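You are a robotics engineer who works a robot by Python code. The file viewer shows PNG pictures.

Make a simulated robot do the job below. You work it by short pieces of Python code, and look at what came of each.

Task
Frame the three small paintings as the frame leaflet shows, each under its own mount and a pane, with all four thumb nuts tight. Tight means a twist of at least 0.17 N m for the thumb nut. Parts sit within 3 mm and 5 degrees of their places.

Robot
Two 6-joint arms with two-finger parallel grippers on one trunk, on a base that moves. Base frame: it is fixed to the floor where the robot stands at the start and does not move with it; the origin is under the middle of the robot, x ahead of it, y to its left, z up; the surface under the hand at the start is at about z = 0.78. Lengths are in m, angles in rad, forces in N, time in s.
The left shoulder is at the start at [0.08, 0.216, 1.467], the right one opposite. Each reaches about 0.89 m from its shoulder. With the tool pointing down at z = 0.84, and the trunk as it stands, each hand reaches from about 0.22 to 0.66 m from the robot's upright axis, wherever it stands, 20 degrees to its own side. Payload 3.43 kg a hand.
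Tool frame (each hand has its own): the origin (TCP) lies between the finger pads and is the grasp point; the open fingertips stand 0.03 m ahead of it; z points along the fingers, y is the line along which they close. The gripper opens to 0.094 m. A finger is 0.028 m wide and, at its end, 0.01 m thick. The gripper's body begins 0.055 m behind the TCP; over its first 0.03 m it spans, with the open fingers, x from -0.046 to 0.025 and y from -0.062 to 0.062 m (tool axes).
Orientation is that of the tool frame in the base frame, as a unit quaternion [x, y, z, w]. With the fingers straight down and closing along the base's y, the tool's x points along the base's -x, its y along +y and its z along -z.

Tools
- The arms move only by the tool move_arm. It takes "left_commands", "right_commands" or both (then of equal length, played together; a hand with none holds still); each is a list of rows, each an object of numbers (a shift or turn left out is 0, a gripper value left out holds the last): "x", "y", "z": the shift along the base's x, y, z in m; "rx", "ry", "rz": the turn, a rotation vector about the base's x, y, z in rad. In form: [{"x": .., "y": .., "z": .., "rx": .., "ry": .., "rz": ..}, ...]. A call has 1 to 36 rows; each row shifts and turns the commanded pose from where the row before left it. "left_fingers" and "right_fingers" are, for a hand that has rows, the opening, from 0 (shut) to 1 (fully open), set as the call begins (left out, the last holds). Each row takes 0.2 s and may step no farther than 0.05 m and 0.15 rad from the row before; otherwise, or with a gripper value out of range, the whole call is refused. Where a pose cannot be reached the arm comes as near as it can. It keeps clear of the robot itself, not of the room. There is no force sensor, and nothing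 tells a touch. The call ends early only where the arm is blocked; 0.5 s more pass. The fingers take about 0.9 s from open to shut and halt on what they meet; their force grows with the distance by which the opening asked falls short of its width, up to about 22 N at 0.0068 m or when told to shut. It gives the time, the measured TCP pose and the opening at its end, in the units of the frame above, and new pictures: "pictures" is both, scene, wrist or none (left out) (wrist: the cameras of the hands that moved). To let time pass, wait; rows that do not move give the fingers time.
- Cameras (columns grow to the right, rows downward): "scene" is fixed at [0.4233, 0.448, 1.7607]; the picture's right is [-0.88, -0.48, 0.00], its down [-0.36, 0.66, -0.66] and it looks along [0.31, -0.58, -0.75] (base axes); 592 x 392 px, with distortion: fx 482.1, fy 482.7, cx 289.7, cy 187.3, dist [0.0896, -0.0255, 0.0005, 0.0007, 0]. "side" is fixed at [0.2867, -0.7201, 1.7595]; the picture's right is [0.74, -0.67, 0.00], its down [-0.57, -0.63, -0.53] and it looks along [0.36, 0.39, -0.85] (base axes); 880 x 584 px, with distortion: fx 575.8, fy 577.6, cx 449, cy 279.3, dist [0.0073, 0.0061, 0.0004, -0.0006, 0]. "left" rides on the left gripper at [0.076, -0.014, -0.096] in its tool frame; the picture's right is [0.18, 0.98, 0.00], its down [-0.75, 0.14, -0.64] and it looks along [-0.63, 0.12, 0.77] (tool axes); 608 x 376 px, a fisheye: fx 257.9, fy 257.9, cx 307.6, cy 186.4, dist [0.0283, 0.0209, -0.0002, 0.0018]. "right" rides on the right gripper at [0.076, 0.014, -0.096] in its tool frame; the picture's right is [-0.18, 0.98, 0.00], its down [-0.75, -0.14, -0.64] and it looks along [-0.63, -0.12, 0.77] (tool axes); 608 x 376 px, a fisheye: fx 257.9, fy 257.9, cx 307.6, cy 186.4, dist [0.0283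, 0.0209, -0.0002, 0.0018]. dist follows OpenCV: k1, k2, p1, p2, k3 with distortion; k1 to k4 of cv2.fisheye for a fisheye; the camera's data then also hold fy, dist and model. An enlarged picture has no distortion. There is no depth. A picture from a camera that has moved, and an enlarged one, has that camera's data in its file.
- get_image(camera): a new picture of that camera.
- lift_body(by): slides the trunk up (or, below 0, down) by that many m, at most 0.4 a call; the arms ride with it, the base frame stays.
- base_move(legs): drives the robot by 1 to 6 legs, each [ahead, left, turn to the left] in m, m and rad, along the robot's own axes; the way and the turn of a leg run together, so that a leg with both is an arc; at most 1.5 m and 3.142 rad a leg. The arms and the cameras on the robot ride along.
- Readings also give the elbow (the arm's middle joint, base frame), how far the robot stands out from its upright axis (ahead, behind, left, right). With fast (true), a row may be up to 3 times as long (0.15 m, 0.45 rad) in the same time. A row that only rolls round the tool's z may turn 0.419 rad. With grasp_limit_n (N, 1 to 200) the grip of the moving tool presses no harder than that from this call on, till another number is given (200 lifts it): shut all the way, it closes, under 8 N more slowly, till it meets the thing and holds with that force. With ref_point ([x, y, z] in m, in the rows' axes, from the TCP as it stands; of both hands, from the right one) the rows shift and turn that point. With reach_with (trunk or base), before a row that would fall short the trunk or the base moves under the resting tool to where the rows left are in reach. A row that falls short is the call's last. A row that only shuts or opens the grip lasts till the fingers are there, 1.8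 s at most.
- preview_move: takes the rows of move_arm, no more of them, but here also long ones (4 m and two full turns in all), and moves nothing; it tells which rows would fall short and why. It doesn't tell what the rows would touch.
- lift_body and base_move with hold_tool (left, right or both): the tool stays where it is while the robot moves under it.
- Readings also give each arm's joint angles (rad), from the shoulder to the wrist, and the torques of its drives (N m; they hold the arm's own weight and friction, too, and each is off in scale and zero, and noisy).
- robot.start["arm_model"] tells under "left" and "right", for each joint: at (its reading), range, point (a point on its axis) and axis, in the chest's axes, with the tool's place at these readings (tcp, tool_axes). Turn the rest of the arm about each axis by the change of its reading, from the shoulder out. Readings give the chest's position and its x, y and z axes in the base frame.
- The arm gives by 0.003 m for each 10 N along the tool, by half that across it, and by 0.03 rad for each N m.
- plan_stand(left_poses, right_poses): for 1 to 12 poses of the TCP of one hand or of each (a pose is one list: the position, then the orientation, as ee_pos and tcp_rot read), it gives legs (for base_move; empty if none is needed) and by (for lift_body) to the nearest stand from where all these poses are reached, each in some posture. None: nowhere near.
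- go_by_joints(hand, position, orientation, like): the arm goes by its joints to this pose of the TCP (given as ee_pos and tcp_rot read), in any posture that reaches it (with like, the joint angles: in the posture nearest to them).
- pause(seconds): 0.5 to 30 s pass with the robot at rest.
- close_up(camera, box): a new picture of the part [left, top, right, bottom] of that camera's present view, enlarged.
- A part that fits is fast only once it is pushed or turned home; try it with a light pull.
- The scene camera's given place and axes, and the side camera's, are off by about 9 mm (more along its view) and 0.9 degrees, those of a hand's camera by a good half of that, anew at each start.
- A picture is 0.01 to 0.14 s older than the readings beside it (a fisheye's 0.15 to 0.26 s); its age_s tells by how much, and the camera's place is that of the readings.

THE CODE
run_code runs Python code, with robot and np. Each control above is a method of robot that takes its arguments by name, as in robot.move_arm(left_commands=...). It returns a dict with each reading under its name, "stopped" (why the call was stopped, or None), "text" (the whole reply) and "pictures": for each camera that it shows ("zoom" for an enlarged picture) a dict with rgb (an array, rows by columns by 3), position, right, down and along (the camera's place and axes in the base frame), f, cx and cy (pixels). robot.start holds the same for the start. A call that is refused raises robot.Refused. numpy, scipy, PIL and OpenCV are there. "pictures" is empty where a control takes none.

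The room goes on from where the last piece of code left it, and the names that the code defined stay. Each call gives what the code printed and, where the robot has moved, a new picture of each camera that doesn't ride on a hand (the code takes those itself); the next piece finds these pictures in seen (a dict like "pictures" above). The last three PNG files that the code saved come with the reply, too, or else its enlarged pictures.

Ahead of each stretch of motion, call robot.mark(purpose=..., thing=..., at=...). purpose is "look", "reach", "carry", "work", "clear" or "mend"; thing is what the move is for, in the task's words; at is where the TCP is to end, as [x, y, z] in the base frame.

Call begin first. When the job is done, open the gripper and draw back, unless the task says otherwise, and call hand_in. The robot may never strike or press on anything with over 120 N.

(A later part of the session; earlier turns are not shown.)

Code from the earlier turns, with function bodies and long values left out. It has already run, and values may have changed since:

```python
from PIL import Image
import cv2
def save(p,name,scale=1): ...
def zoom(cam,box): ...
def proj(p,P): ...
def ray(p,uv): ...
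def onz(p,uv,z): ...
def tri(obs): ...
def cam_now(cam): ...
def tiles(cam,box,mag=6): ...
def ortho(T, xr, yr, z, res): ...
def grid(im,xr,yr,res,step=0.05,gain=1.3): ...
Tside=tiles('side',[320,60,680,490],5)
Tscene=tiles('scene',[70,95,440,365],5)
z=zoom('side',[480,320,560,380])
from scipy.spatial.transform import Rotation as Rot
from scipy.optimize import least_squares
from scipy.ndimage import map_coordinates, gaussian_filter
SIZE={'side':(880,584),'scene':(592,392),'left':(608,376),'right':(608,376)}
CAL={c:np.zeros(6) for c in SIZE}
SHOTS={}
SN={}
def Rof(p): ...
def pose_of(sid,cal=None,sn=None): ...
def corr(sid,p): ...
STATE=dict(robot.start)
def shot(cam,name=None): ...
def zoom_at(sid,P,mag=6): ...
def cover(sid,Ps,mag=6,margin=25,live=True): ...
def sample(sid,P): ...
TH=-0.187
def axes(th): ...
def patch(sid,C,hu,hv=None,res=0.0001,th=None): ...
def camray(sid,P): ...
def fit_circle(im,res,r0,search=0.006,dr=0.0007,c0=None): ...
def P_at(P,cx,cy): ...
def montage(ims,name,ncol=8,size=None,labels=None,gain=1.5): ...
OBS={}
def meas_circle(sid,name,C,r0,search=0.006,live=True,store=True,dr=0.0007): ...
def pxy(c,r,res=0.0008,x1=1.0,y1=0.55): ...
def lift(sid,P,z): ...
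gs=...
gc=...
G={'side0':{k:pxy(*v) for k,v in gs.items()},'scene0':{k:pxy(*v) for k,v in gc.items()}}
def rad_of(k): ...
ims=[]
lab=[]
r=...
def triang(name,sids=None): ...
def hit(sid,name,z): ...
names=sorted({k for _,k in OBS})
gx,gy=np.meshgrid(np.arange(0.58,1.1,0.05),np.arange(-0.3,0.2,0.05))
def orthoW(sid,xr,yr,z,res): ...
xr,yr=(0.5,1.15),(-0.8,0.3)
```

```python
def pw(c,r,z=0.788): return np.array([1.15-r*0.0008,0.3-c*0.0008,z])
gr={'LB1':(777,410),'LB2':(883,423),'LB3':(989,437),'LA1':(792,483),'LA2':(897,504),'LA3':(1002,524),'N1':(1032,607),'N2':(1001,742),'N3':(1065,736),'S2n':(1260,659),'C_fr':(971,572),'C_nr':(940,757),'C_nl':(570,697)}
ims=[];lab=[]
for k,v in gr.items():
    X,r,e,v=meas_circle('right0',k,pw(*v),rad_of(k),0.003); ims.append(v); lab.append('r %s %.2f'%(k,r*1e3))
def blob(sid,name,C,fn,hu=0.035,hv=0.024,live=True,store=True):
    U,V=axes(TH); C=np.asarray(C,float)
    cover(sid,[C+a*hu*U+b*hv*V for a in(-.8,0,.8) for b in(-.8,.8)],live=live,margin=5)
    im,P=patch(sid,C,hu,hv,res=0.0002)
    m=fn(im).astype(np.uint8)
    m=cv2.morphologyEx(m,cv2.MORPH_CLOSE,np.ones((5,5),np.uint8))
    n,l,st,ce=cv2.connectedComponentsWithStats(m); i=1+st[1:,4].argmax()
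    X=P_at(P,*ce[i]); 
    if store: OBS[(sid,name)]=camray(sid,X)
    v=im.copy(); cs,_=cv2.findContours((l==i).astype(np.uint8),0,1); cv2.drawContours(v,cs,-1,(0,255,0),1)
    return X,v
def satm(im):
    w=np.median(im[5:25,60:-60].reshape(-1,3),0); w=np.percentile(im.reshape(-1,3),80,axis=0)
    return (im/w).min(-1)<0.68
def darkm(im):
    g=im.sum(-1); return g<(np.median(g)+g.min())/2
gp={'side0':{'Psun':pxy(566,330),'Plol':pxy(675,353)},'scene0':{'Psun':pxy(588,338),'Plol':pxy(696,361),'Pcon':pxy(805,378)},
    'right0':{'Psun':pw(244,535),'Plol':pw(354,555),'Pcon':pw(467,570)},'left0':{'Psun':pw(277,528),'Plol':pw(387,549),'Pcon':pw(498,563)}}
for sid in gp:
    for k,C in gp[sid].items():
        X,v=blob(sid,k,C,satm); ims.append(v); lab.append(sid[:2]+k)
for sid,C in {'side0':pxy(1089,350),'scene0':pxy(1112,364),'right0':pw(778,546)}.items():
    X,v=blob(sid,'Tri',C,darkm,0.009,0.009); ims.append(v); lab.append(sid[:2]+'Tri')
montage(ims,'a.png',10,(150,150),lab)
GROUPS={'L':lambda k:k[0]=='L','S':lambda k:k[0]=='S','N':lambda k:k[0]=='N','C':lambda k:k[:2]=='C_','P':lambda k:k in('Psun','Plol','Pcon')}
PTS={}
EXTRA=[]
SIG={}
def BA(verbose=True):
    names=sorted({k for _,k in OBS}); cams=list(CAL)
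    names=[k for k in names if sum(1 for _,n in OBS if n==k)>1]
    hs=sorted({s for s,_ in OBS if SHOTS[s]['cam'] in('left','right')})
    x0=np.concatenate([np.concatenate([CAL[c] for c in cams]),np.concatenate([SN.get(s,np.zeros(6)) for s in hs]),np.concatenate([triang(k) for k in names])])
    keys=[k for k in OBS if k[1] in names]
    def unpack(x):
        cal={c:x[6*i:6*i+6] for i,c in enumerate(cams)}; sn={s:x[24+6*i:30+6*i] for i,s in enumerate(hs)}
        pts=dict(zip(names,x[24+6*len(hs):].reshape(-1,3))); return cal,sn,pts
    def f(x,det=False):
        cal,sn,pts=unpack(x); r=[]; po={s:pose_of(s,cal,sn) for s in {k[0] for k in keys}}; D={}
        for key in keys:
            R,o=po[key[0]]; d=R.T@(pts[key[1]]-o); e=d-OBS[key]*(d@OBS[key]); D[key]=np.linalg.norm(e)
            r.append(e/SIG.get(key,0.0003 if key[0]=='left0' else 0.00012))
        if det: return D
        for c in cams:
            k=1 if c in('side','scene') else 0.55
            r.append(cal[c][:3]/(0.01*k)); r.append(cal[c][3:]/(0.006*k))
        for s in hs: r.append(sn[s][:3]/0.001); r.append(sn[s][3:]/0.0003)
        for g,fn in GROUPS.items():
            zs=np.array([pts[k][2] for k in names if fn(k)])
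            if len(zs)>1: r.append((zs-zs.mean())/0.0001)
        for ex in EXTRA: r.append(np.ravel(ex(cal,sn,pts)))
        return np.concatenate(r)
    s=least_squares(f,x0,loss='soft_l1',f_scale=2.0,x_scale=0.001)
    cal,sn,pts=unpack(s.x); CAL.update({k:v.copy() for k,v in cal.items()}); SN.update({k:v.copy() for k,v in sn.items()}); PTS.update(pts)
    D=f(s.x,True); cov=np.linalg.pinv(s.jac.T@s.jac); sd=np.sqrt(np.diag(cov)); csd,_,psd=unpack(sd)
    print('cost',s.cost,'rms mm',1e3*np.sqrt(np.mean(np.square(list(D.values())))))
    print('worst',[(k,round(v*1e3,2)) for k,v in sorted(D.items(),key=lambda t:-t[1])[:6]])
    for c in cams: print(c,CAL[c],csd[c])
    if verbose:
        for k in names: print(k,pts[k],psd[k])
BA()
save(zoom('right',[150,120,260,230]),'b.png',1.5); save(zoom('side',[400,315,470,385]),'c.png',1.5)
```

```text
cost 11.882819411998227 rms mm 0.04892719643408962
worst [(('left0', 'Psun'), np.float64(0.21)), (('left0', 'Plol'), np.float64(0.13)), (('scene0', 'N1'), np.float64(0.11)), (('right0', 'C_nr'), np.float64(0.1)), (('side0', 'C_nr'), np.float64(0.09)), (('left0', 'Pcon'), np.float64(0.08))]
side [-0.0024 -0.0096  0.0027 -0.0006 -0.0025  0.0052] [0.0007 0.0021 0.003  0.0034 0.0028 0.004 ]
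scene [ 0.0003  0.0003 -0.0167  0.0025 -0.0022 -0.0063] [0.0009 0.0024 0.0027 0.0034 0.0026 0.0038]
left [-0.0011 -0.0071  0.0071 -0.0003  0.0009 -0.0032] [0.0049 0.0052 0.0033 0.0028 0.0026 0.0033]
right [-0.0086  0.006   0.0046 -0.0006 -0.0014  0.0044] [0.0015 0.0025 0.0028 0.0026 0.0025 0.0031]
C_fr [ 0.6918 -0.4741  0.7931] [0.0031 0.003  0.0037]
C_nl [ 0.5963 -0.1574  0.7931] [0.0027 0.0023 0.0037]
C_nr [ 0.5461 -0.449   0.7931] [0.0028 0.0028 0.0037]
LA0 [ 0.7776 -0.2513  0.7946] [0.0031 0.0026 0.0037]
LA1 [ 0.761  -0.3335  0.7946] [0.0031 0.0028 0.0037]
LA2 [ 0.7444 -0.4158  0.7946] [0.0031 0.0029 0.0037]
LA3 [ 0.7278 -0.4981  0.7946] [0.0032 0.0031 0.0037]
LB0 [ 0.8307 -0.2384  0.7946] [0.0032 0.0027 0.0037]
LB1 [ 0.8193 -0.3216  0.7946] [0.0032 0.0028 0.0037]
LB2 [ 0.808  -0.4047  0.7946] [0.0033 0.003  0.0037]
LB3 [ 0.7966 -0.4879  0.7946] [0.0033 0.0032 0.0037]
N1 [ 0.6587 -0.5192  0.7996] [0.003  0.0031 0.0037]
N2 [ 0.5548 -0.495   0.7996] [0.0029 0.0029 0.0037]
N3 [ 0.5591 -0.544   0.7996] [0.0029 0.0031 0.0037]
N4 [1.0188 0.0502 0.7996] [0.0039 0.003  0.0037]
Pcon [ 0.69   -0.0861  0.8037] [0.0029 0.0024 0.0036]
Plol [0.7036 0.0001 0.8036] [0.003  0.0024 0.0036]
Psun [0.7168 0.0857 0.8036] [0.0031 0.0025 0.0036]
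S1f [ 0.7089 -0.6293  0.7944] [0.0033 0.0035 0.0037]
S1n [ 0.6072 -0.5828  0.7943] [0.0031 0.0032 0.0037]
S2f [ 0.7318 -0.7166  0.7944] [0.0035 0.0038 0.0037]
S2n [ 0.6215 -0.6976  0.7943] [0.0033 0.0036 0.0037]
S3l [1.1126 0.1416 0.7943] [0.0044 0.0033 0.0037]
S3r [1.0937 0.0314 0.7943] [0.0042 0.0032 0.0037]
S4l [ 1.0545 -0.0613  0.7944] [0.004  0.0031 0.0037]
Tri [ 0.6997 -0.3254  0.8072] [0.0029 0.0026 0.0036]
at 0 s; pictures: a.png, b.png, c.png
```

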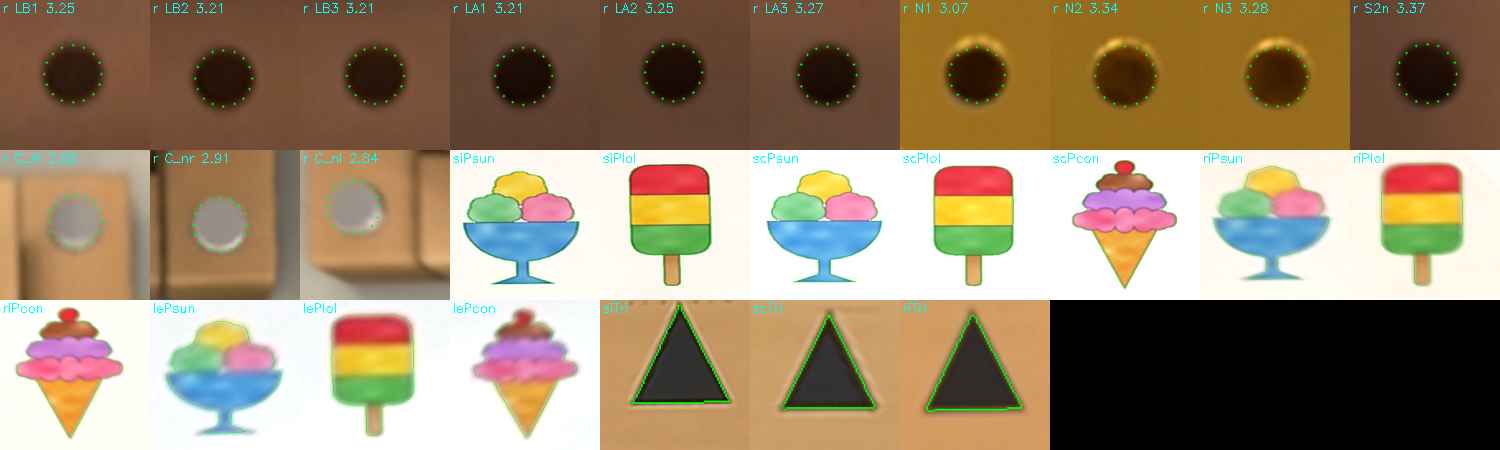

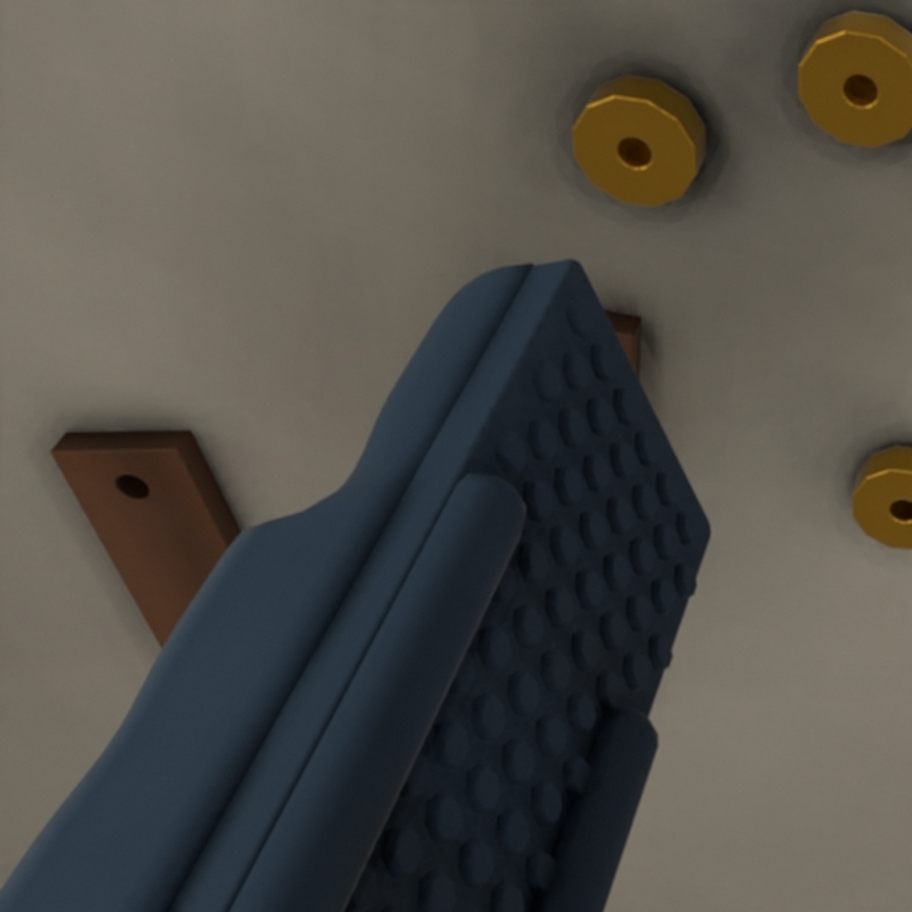

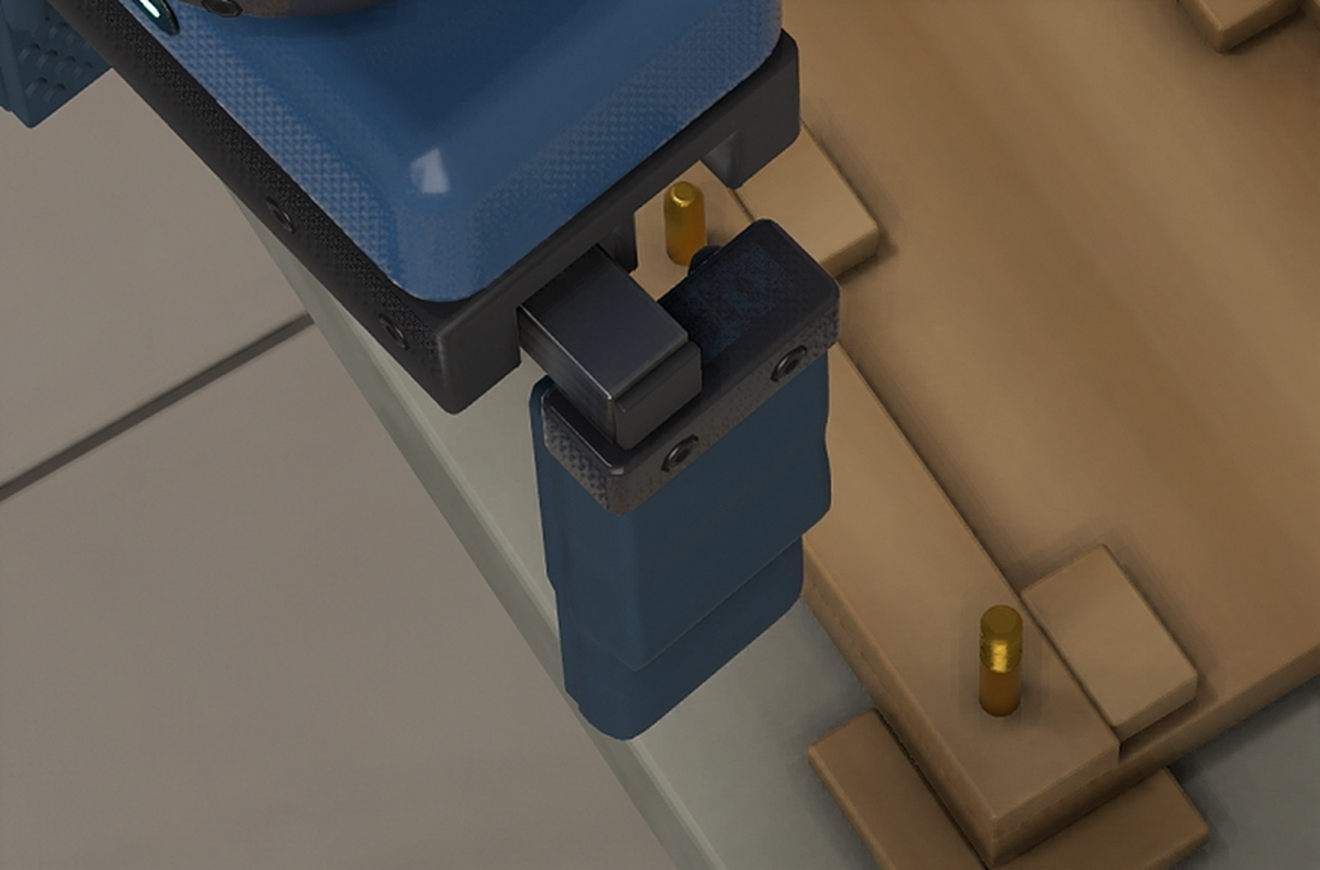

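```python
NOM={}
def tool_pose(sid_or_state,hand):
    st=SHOTS[sid_or_state]['state'] if isinstance(sid_or_state,str) else sid_or_state
    return Rot.from_quat(st[hand+'_tcp_rot']).as_matrix(),np.array(st[hand+'_ee_pos'])
for h in('left','right'):
    R,t=tool_pose(h+'0',h); s=SHOTS[h+'0']; print(h,R.T@(s['o']-t)); print(R.T@s['R'])
def fingerpatch(sid,hand,sg,res=0.00008,live=True,yoff=0.0):
    R,t=tool_pose(sid,hand); op=SHOTS[sid]['state'][hand+'_opening']
    a=np.arange(-0.022,0.022,res); b=np.arange(0.0,0.038,res)
    L=np.stack(np.broadcast_arrays(a[None,:],sg*(op/2+yoff),b[:,None]),-1)
    P=t+L@R.T
    cover(sid,P[::P.shape[0]//2-1,::P.shape[1]//2-1],live=live,margin=5)
    im=sample(sid,P)*1.8
    for x in(-0.014,0.014):
        cv2.drawMarker(im,(int((x+0.022)/res),int(0.03/res)),(255,0,0),0,9,1)
    return im,P
ims=[];lab=[];FP={}
for sid,hand,sg in [('right0','right',1),('right0','right',-1),('side0','right',1),('left0','left',1),('left0','left',-1),('scene0','right',-1)]:
    im,P=fingerpatch(sid,hand,sg); ims.append(im); lab.append('%s %d'%(sid,sg)); FP[(sid,sg)]=P
montage(ims,'a.png',3,None,lab,gain=1)
print(ims[0].shape)
```

```text
left [ 0.0765 -0.0149 -0.0969]
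[[ 0.1851 -0.7527 -0.6319]
 [ 0.9827  0.1417  0.1191]
 [-0.0001 -0.643   0.7659]]
right [ 0.0757  0.0156 -0.0968]
[[-0.183  -0.7526 -0.6325]
 [ 0.9831 -0.1402 -0.1177]
 [-0.     -0.6433  0.7656]]
(475, 550, 3)
at 0 s; pictures: a.png
```

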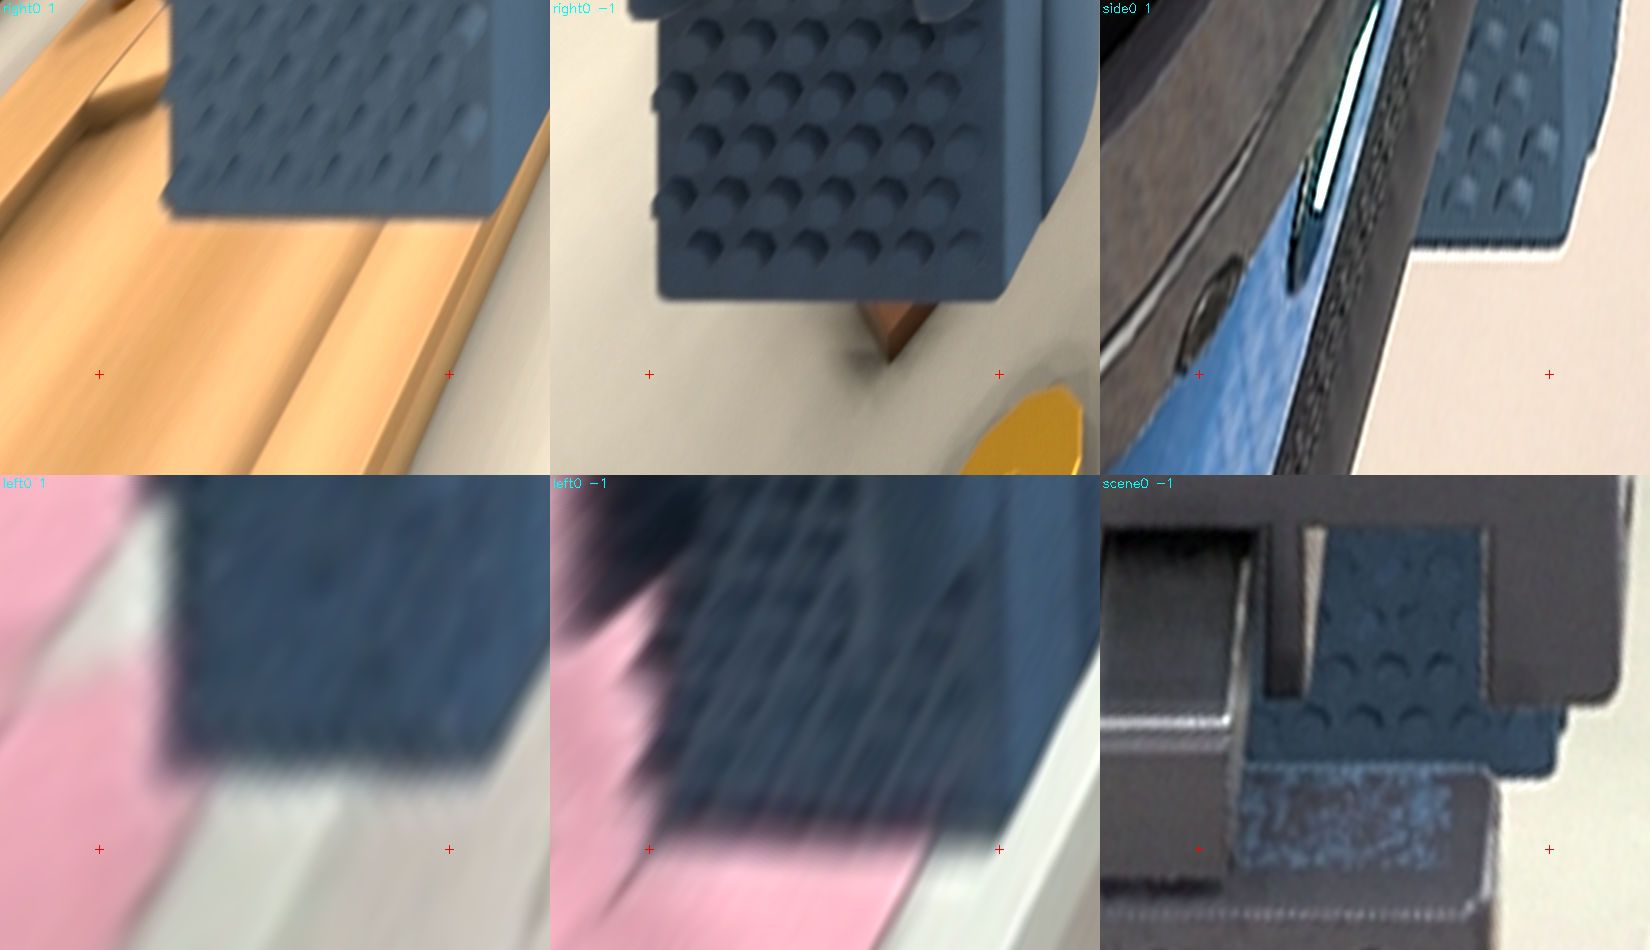

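```python
def cover(sid,Ps,mag=6,margin=25,live=True):
    s=SHOTS[sid]
    if not live: return
    for P in np.reshape(Ps,(-1,3)):
        ok=False; c=camray(sid,P)[2]
        for t in s['tiles']:
            uv=proj(corr(sid,t),P); h,w=t['rgb'].shape[:2]
            if margin<uv[0]<w-margin and margin<uv[1]<h-margin and t['f']/max(c,0.1)>3.2*s['pic']['f']: ok=True;break
        if not ok: zoom_at(sid,P,mag)
TOBS={}  # (sid,hand,sx,sy)->ray
def addtip(sid,hand,sg,sx,px,py): TOBS[(sid,hand,sx,sg)]=camray(sid,P_at(FP[(sid,sg)],px,py))
addtip('right0','right',1,-1,171,217);addtip('right0','right',1,1,490,217);addtip('right0','right',-1,-1,107,300);addtip('right0','right',-1,1,453,300)
addtip('side0','right',1,1,463,247);addtip('scene0','right',-1,1,457,303)
ims=[];lab=[]
for sid,hand,sg in [('left0','left',1),('left0','left',-1),('side0','left',-1),('side0','left',1)]:
    im,P=fingerpatch(sid,hand,sg); ims.append(im); lab.append('%s %d'%(sid,sg)); FP[(sid,sg)]=P
montage(ims,'a.png',2,None,lab,gain=1)
save(zoom('side',[110,0,230,70]),'b.png',1.5)
```

```text
at 0 s; pictures: a.png, b.png
```

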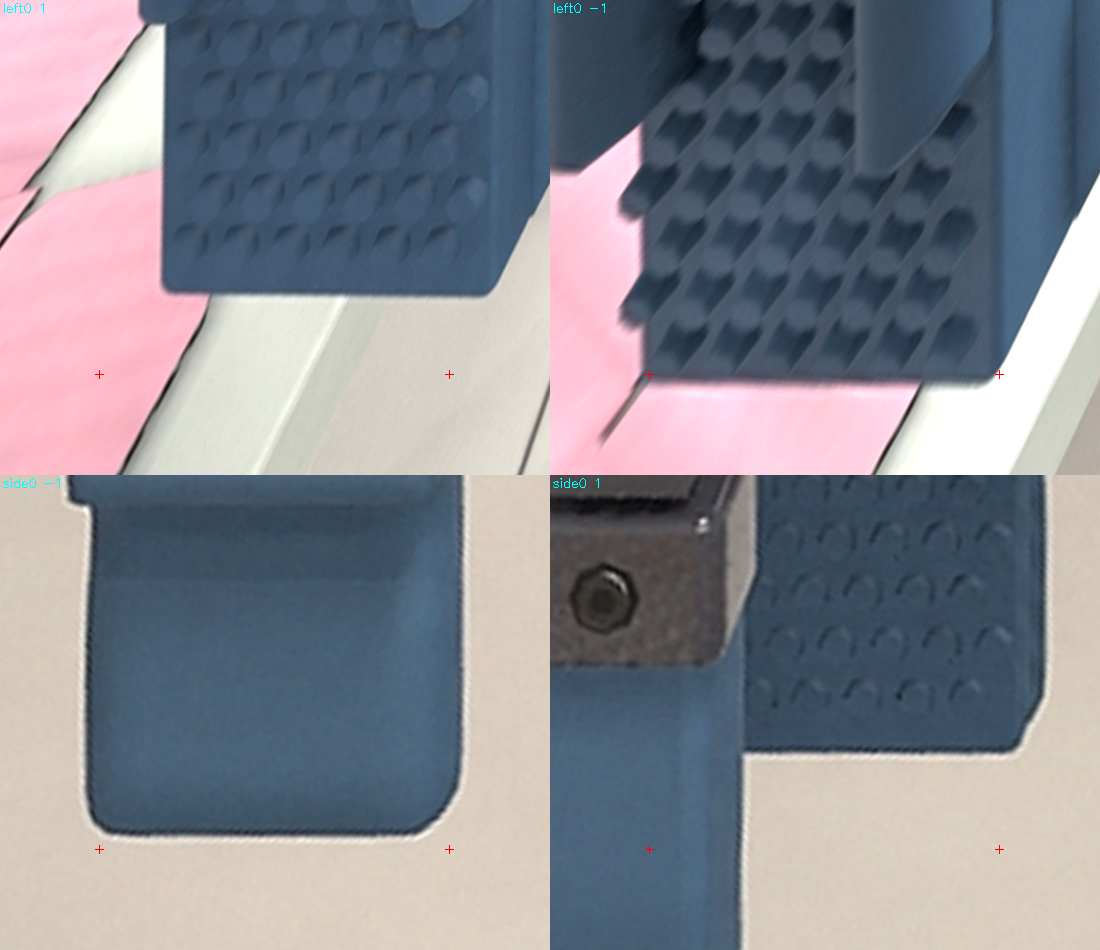

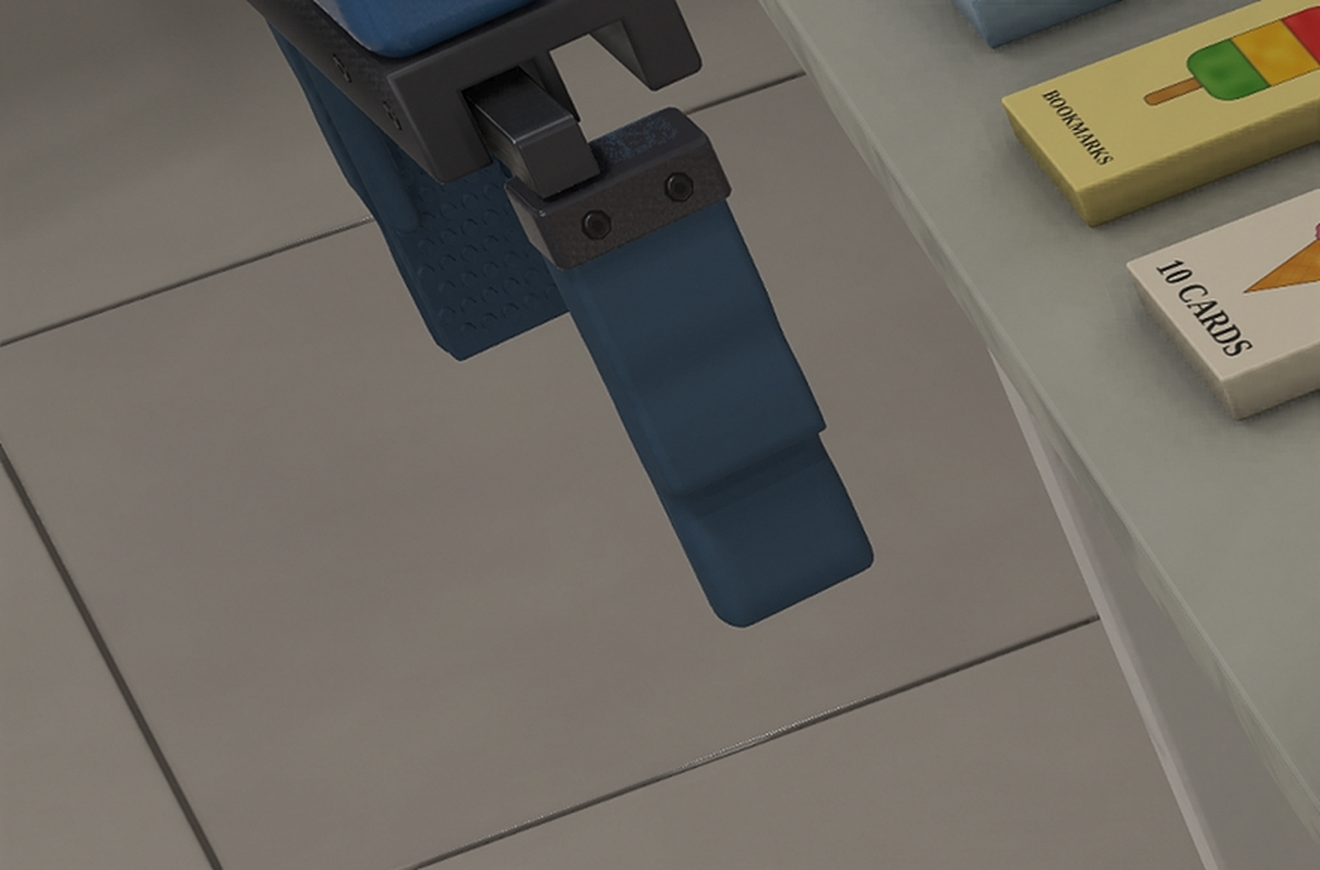

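```python
addtip('left0','left',1,-1,162,294);addtip('left0','left',1,1,491,294);addtip('left0','left',-1,-1,93,381);addtip('left0','left',-1,1,449,381);addtip('side0','left',1,1,471,277)
MOUNT={}
for h,sg in(('left',-1),('right',1)):
    Rm=np.array([[-0.1831*sg,-0.7530,-0.6319],[0.9831,-0.1402*sg,-0.1177*sg],[0,-0.6428,0.7660]]); U_,_,Vt=np.linalg.svd(Rm)
    MOUNT[h]=(U_@Vt,np.array([0.076,0.0148*sg,-0.0965]))
def tool_from_shot(sid,sn=None):
    s=SHOTS[sid]; Rm,tm=MOUNT[s['cam']]; R=s['R']@Rm.T; t=s['o']-R@tm
    n=(SN if sn is None else sn).get(sid)
    if n is not None:
        dR=Rot.from_rotvec(n[:3]).as_matrix(); t=s['tcp']+dR@(t-s['tcp'])+n[3:]; R=dR@R
    return R,t
PAIR={('side0','left'):'left0',('side0','right'):'right0',('scene0','right'):'right0'}
GP=np.array([0.028,0.0005,0.030]); GP0=GP.copy(); GPS=np.array([0.0005,0.001,0.0005])
def BA(verbose=True,show=None):
    global GP
    names=sorted({k for _,k in OBS}); cams=list(CAL)
    names=[k for k in names if sum(1 for _,n in OBS if n==k)>1]
    hs=sorted({s for s,_ in OBS if SHOTS[s]['cam'] in('left','right')}|{k[0] for k in TOBS if SHOTS[k[0]]['cam'] in('left','right')}|set(PAIR.values()))
    x0=np.concatenate([np.concatenate([CAL[c] for c in cams]),np.concatenate([SN.get(s,np.zeros(6)) for s in hs]),np.concatenate([triang(k) for k in names]),GP])
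    keys=[k for k in OBS if k[1] in names]
    sids=sorted({k[0] for k in keys}|{k[0] for k in TOBS}); si=np.array([sids.index(k[0]) for k in keys]); pi=np.array([names.index(k[1]) for k in keys])
    OB=np.array([OBS[k] for k in keys]); sg=np.array([SIG.get(k,0.0003 if k[0]=='left0' else 0.00012 if SHOTS[k[0]]['cam'] in('side','scene') else 0.00006) for k in keys])
    gi=[[i for i,k in enumerate(names) if fn(k)] for fn in GROUPS.values()]
    def unpack(x):
        cal={c:x[6*i:6*i+6] for i,c in enumerate(cams)}; sn={s:x[24+6*i:30+6*i] for i,s in enumerate(hs)}
        return cal,sn,x[24+6*len(hs):-3].reshape(-1,3),x[-3:]
    def f(x,det=False):
        cal,sn,pts,gp=unpack(x); r=[]; po={s:pose_of(s,cal,sn) for s in sids}; D={}
        Rs=np.array([po[s][0] for s in sids]); os_=np.array([po[s][1] for s in sids])
        d=np.einsum('nij,ni->nj',Rs[si],pts[pi]-os_[si]); e=d-OB*(d*OB).sum(1,keepdims=True); r.append((e/sg[:,None]).ravel())
        if det: D=dict(zip(keys,np.linalg.norm(e,axis=1)))
        for key,ob in TOBS.items():
            sid,hand,sx,sy=key; hsid=PAIR.get((sid,hand),sid); Rt,t=tool_from_shot(hsid,sn); op=SHOTS[hsid]['state'][hand+'_opening']
            R,o=po[sid]; d=R.T@(t+Rt@np.array([sx*gp[0]/2,sy*(op/2+gp[1]),gp[2]])-o); e=d-ob*(d@ob); D[key]=np.linalg.norm(e); r.append(e/(0.00008 if hsid==sid else 0.0002))
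        if det: return D
        for c in cams:
            k=1 if c in('side','scene') else 0.55
            r.append(cal[c][:3]/(0.01*k)); r.append(cal[c][3:]/(0.006*k))
        for s in hs: r.append(sn[s][:3]/SNR); r.append(sn[s][3:]/SNT)
        for g in gi:
            if len(g)>1: zs=pts[g,2]; r.append((zs-zs.mean())/0.0001)
        r.append((gp-GP0)/GPS)
        for ex in EXTRA: r.append(np.ravel(ex(cal,sn,dict(zip(names,pts)))))
        return np.concatenate(r)
    s=least_squares(f,x0,loss='soft_l1',f_scale=2.0,x_scale=0.001,max_nfev=30)
    cal,sn,pts,gp=unpack(s.x); CAL.update({k:v.copy() for k,v in cal.items()}); SN.update({k:v.copy() for k,v in sn.items()}); PTS.update(dict(zip(names,pts))); GP=gp.copy()
    D=f(s.x,True); cov=np.linalg.pinv(s.jac.T@s.jac); sd=np.sqrt(np.diag(cov)); csd,_,psd,gsd=unpack(sd)
    print('cost %.1f'%s.cost,'rms mm %.3f'%(1e3*np.sqrt(np.mean(np.square(list(D.values()))))),'GP',GP,gsd)
    print('worst',[(k,round(float(v)*1e3,2)) for k,v in sorted(D.items(),key=lambda t:-t[1])[:6]])
    if verbose:
        for c in cams: print(c,CAL[c],csd[c])
        for s_ in hs[-12:]: print(s_,SN[s_])
    for i,k in enumerate(names):
        if show is None or k in show: print(k,pts[i],psd[i])
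SNR,SNT=0.001,0.0005
BA()
```

```text
cost 28.8 rms mm 0.068 GP [0.0274 0.0008 0.0298] [0.0001 0.0002 0.0005]
worst [(('right0', 'right', 1, 1), 0.25), (('scene0', 'right', 1, -1), 0.18), (('side0', 'C_nr'), 0.16), (('left0', 'left', -1, -1), 0.15), (('left0', 'left', 1, -1), 0.15), (('right0', 'right', -1, 1), 0.15)]
side [-0.0021 -0.0091  0.0021 -0.0001  0.0003  0.0109] [0.0005 0.001  0.0007 0.001  0.0008 0.0013]
scene [-0.0001 -0.0002 -0.017   0.0023  0.0003 -0.0011] [0.0007 0.0007 0.0007 0.0009 0.001  0.0014]
left [ 0.0032 -0.0008  0.0096 -0.0028  0.0011 -0.0014] [0.0023 0.0019 0.001  0.0003 0.0005 0.0006]
right [-0.0093  0.0066  0.0038 -0.0007 -0.0045  0.0096] [0.0012 0.0011 0.0008 0.0002 0.0004 0.0006]
left0 [-0.      0.0001 -0.0002 -0.0002  0.0001  0.    ]
right0 [ 0.0002 -0.0002 -0.0006  0.0002 -0.0001  0.    ]
C_fr [ 0.693  -0.4743  0.7876] [0.0007 0.0006 0.0009]
C_nl [ 0.5973 -0.1579  0.7876] [0.0005 0.0005 0.0009]
C_nr [ 0.5474 -0.4493  0.7876] [0.0006 0.0005 0.0009]
LA0 [ 0.7786 -0.2516  0.7891] [0.0007 0.0005 0.0009]
LA1 [ 0.7621 -0.3338  0.7891] [0.0007 0.0005 0.0009]
LA2 [ 0.7455 -0.416   0.7891] [0.0007 0.0006 0.0009]
LA3 [ 0.729  -0.4983  0.789 ] [0.0007 0.0006 0.0009]
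LB0 [ 0.8317 -0.2388  0.7891] [0.0007 0.0005 0.0009]
LB1 [ 0.8204 -0.3219  0.7891] [0.0007 0.0005 0.0009]
LB2 [ 0.8091 -0.405   0.789 ] [0.0008 0.0006 0.0009]
LB3 [ 0.7978 -0.4881  0.789 ] [0.0008 0.0006 0.0009]
N1 [ 0.6599 -0.5194  0.794 ] [0.0007 0.0006 0.0009]
N2 [ 0.556  -0.4953  0.794 ] [0.0006 0.0006 0.0009]
N3 [ 0.5604 -0.5442  0.794 ] [0.0006 0.0006 0.0009]
N4 [1.0197 0.0498 0.794 ] [0.001  0.0007 0.0009]
Pcon [ 0.691  -0.0866  0.7981] [0.0006 0.0005 0.0009]
Plol [ 0.7045 -0.0005  0.798 ] [0.0006 0.0005 0.0009]
Psun [0.7178 0.0851 0.798 ] [0.0006 0.0006 0.0009]
S1f [ 0.7101 -0.6294  0.7888] [0.0007 0.0008 0.0009]
S1n [ 0.6084 -0.583   0.7888] [0.0007 0.0007 0.0009]
S2f [ 0.733  -0.7166  0.7888] [0.0008 0.0009 0.0009]
S2n [ 0.6228 -0.6977  0.7888] [0.0007 0.0008 0.0009]
S3l [1.1134 0.1412 0.7888] [0.0012 0.0008 0.0009]
S3r [1.0946 0.031  0.7888] [0.0011 0.0007 0.0009]
S4l [ 1.0554 -0.0617  0.7888] [0.0011 0.0006 0.0009]
Tri [ 0.7008 -0.3258  0.8017] [0.0006 0.0005 0.0009]
at 0 s; pictures: none, as the robot has not moved
```

```python
def billboard(sid,C,z0,z1,hw=0.007,res=0.0001,live=True):
    R,o=pose_of(sid); d=np.array([C[0]-o[0],C[1]-o[1],0]); d/=np.linalg.norm(d); s=np.array([d[1],-d[0],0])
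    a=np.arange(-hw,hw+1e-9,res); zs=np.arange(z1,z0,-res)
    P=np.array([C[0],C[1],0])+a[None,:,None]*s+zs[:,None,None]*np.array([0,0,1.])
    cover(sid,[P[0,0],P[0,-1],P[-1,0],P[-1,-1]],live=live,margin=5)
    return sample(sid,P),P,a,zs,s
def pin_lat(sid,C,za,zb,live=True,z1=0.84):
    im,P,a,zs,s=billboard(sid,C,0.795,z1,live=live)
    m=(zs>za)&(zs<zb); q=(im[...,2]+4)/(im[...,0]+4); pr=gaussian_filter(q[m].mean(0),1.2); g=np.gradient(pr)
    best=None
    for w in range(48,66):
        sc=-g[:-w]+g[w:]; i=sc.argmax()
        if best is None or sc[i]>best[0]: best=(sc[i],i,i+w)
    def sub(i,sgn):
        j=np.arange(max(i-4,0),min(i+5,len(g))); w=np.clip(sgn*g[j],0,None)**2; return (a[j]*w).sum()/w.sum()
    l,r=sub(best[1],-1),sub(best[2],1)
    v=im.copy()
    for x in(l,r):
        c=int(round((x-a[0])/1e-4)); v[m,c]=(0,255,0)
    for z in np.arange(0.80,z1,0.005): v[int((z1-z)/1e-4),:8]=(255,0,0)
    return np.array([C[0],C[1],0])+s*(l+r)/2,s,r-l,v
FTH=np.arctan2(*( (PTS['C_nl']-PTS['C_nr'])[[1,0]] ))-np.pi/2; print(FTH)
FC=(PTS['C_nl']+PTS['C_fr'])/2; U,V=axes(FTH); print(FC)
PINS={}; ims=[];lab=[]
for iu,a in enumerate((-0.056,0.056)):
    for iv,b in enumerate((0.126,0.042,-0.042,-0.126)):
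        C=FC+a*U+b*V; k='nf'[iu]+str(iv); A=[];B=[]
        for sid in('scene0','side0','right0'):
            if sid=='side0' and k in('n0','n1'): continue
            if sid=='right0' and k in('f0','f1','n1'): continue
            X,s,w,v=pin_lat(sid,C,0.805,0.813); A.append(s[:2]);B.append(s[:2]@X[:2]); ims.append(v); lab.append('%s %s %.1f'%(k,sid[:2],w*1e3))
        if len(A)>1:
            p=np.linalg.lstsq(np.array(A),np.array(B),rcond=None); PINS[k]=p[0]; d=np.r_[p[0],0]-FC; print(k,p[0],d@U,d@V,np.array(A)@p[0]-B)
montage(ims,'a.png',10,None,lab)
def ruled(im,hu,hv,res,step=0.01,gain=1.5):
    im=np.clip(im*gain,0,255).astype(np.uint8).copy()
    for a in np.arange(-np.floor(hu/step)*step,hu,step):
        r=int(round((hu-a)/res)); cv2.putText(im,'%d'%round(a*1e3),(0,r+4),0,0.35,(255,0,0),1)
        for b in np.arange(-np.floor(hv/step)*step,hv,step):
            cv2.drawMarker(im,(int(round((hv-b)/res)),r),(0,255,255),0,3,1)
    for b in np.arange(-np.floor(hv/step)*step,hv,step): cv2.putText(im,'%d'%round(b*1e3),(int((hv-b)/res)-10,10),0,0.35,(255,0,0),1)
    return im
C=np.r_[FC[:2],0.8017]
Image.fromarray(ruled(patch('scene0',C,0.085,0.16,0.0002,FTH)[0],0.085,0.16,0.0002)).save('b.png')
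Image.fromarray(ruled(patch('right0',C,0.085,0.16,0.0002,FTH)[0],0.085,0.16,0.0002)).save('c.png')
```

```text
-0.16984216353266302
[ 0.6451 -0.3161  0.7876]
n0 [ 0.6113 -0.1827] -0.0558917436654927 0.1256968899289917 [-0.  0.]
n2 [ 0.5831 -0.348 ] -0.05577689524890226 -0.04190316181772347 [ 0.  0. -0.]
n3 [ 0.569  -0.4306] -0.05572431154018463 -0.1257294357214344 [ 0.  0. -0.]
f0 [ 0.7215 -0.2017] 0.05590759243222346 0.1256545836150937 [-0.  0.]
f1 [ 0.7074 -0.2843] 0.05597679184510446 0.04183018703403699 [0. 0.]
f2 [ 0.6933 -0.3669] 0.05601704350386397 -0.04198195616959607 [ 0.  0. -0.]
f3 [ 0.6791 -0.4495] 0.05603111586656251 -0.1257836629641049 [-0. -0.  0.]
at 0 s; pictures: a.png, b.png, c.png
```

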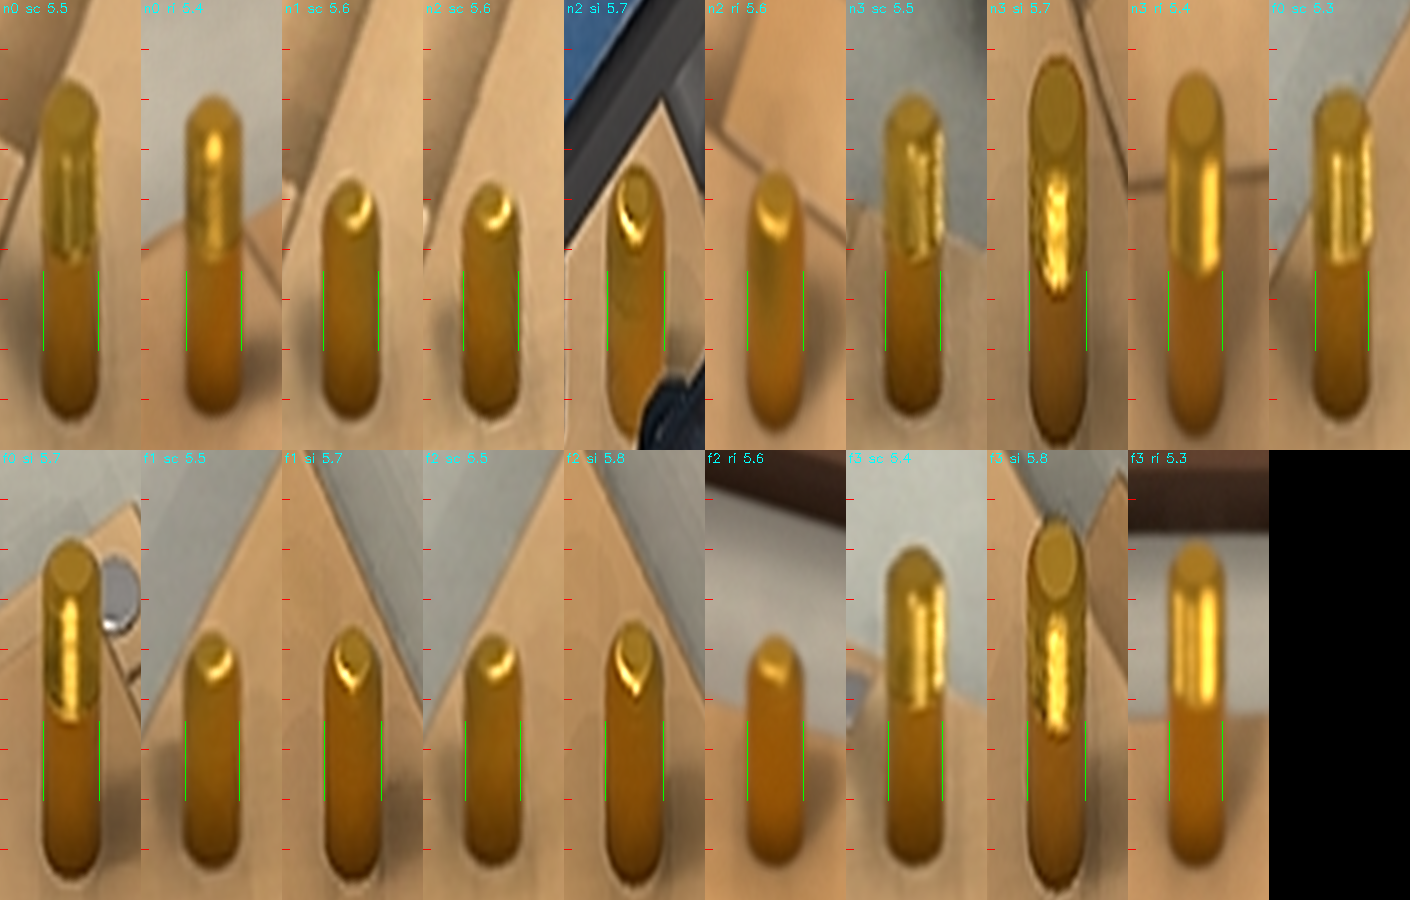

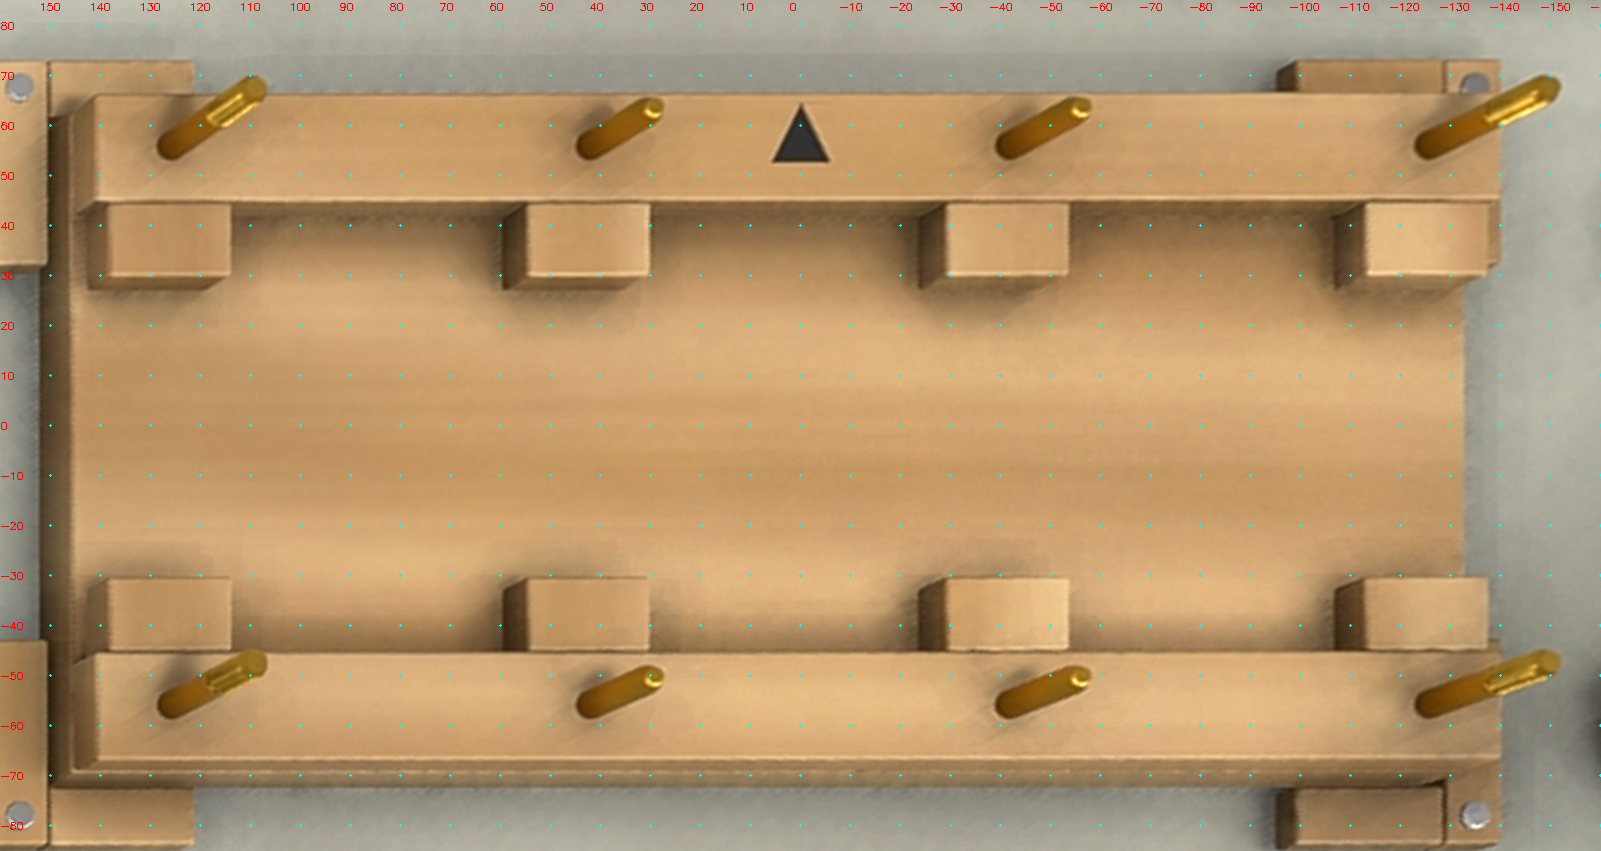

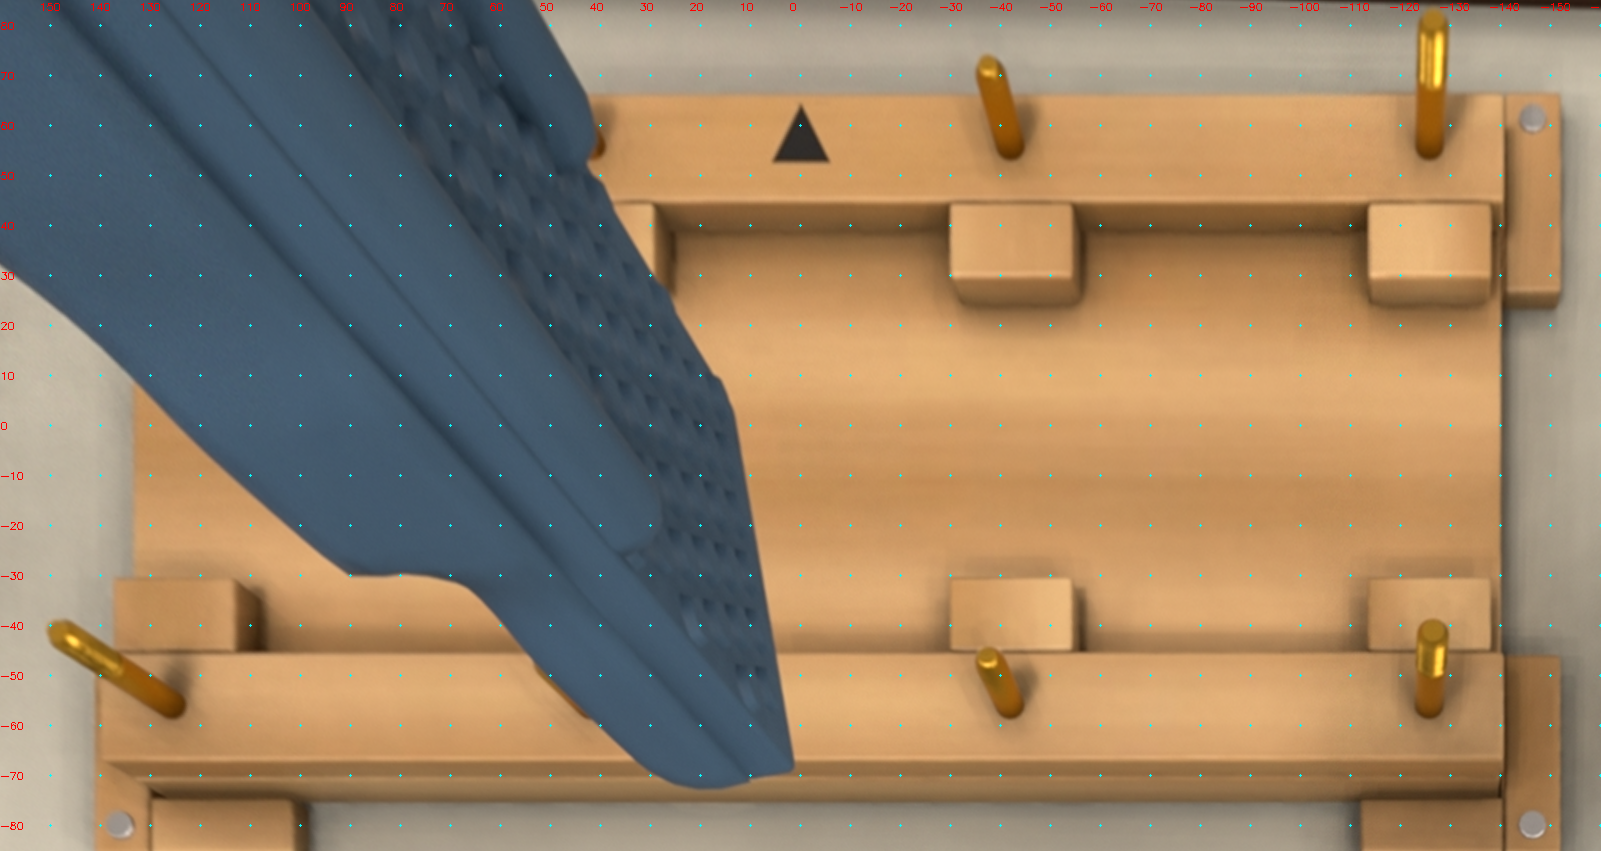

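```python
U,V=axes(TH)
RC=np.r_[PTS['Plol'][:2],0.798]+0.105*U
hu,hv=0.17,0.14
for sid,n in(('scene0','a.png'),('side0','b.png'),('right0','c.png')):
    cover(sid,[RC+a*U+b*V for a in np.arange(-0.16,0.17,0.04) for b in np.arange(-0.13,0.14,0.04)],margin=5)
    Image.fromarray(ruled(patch(sid,RC,hu,hv,0.00025)[0],hu,hv,0.00025,gain=1.2)).save(n)
```

```text
at 0 s; pictures: a.png, b.png, c.png
```

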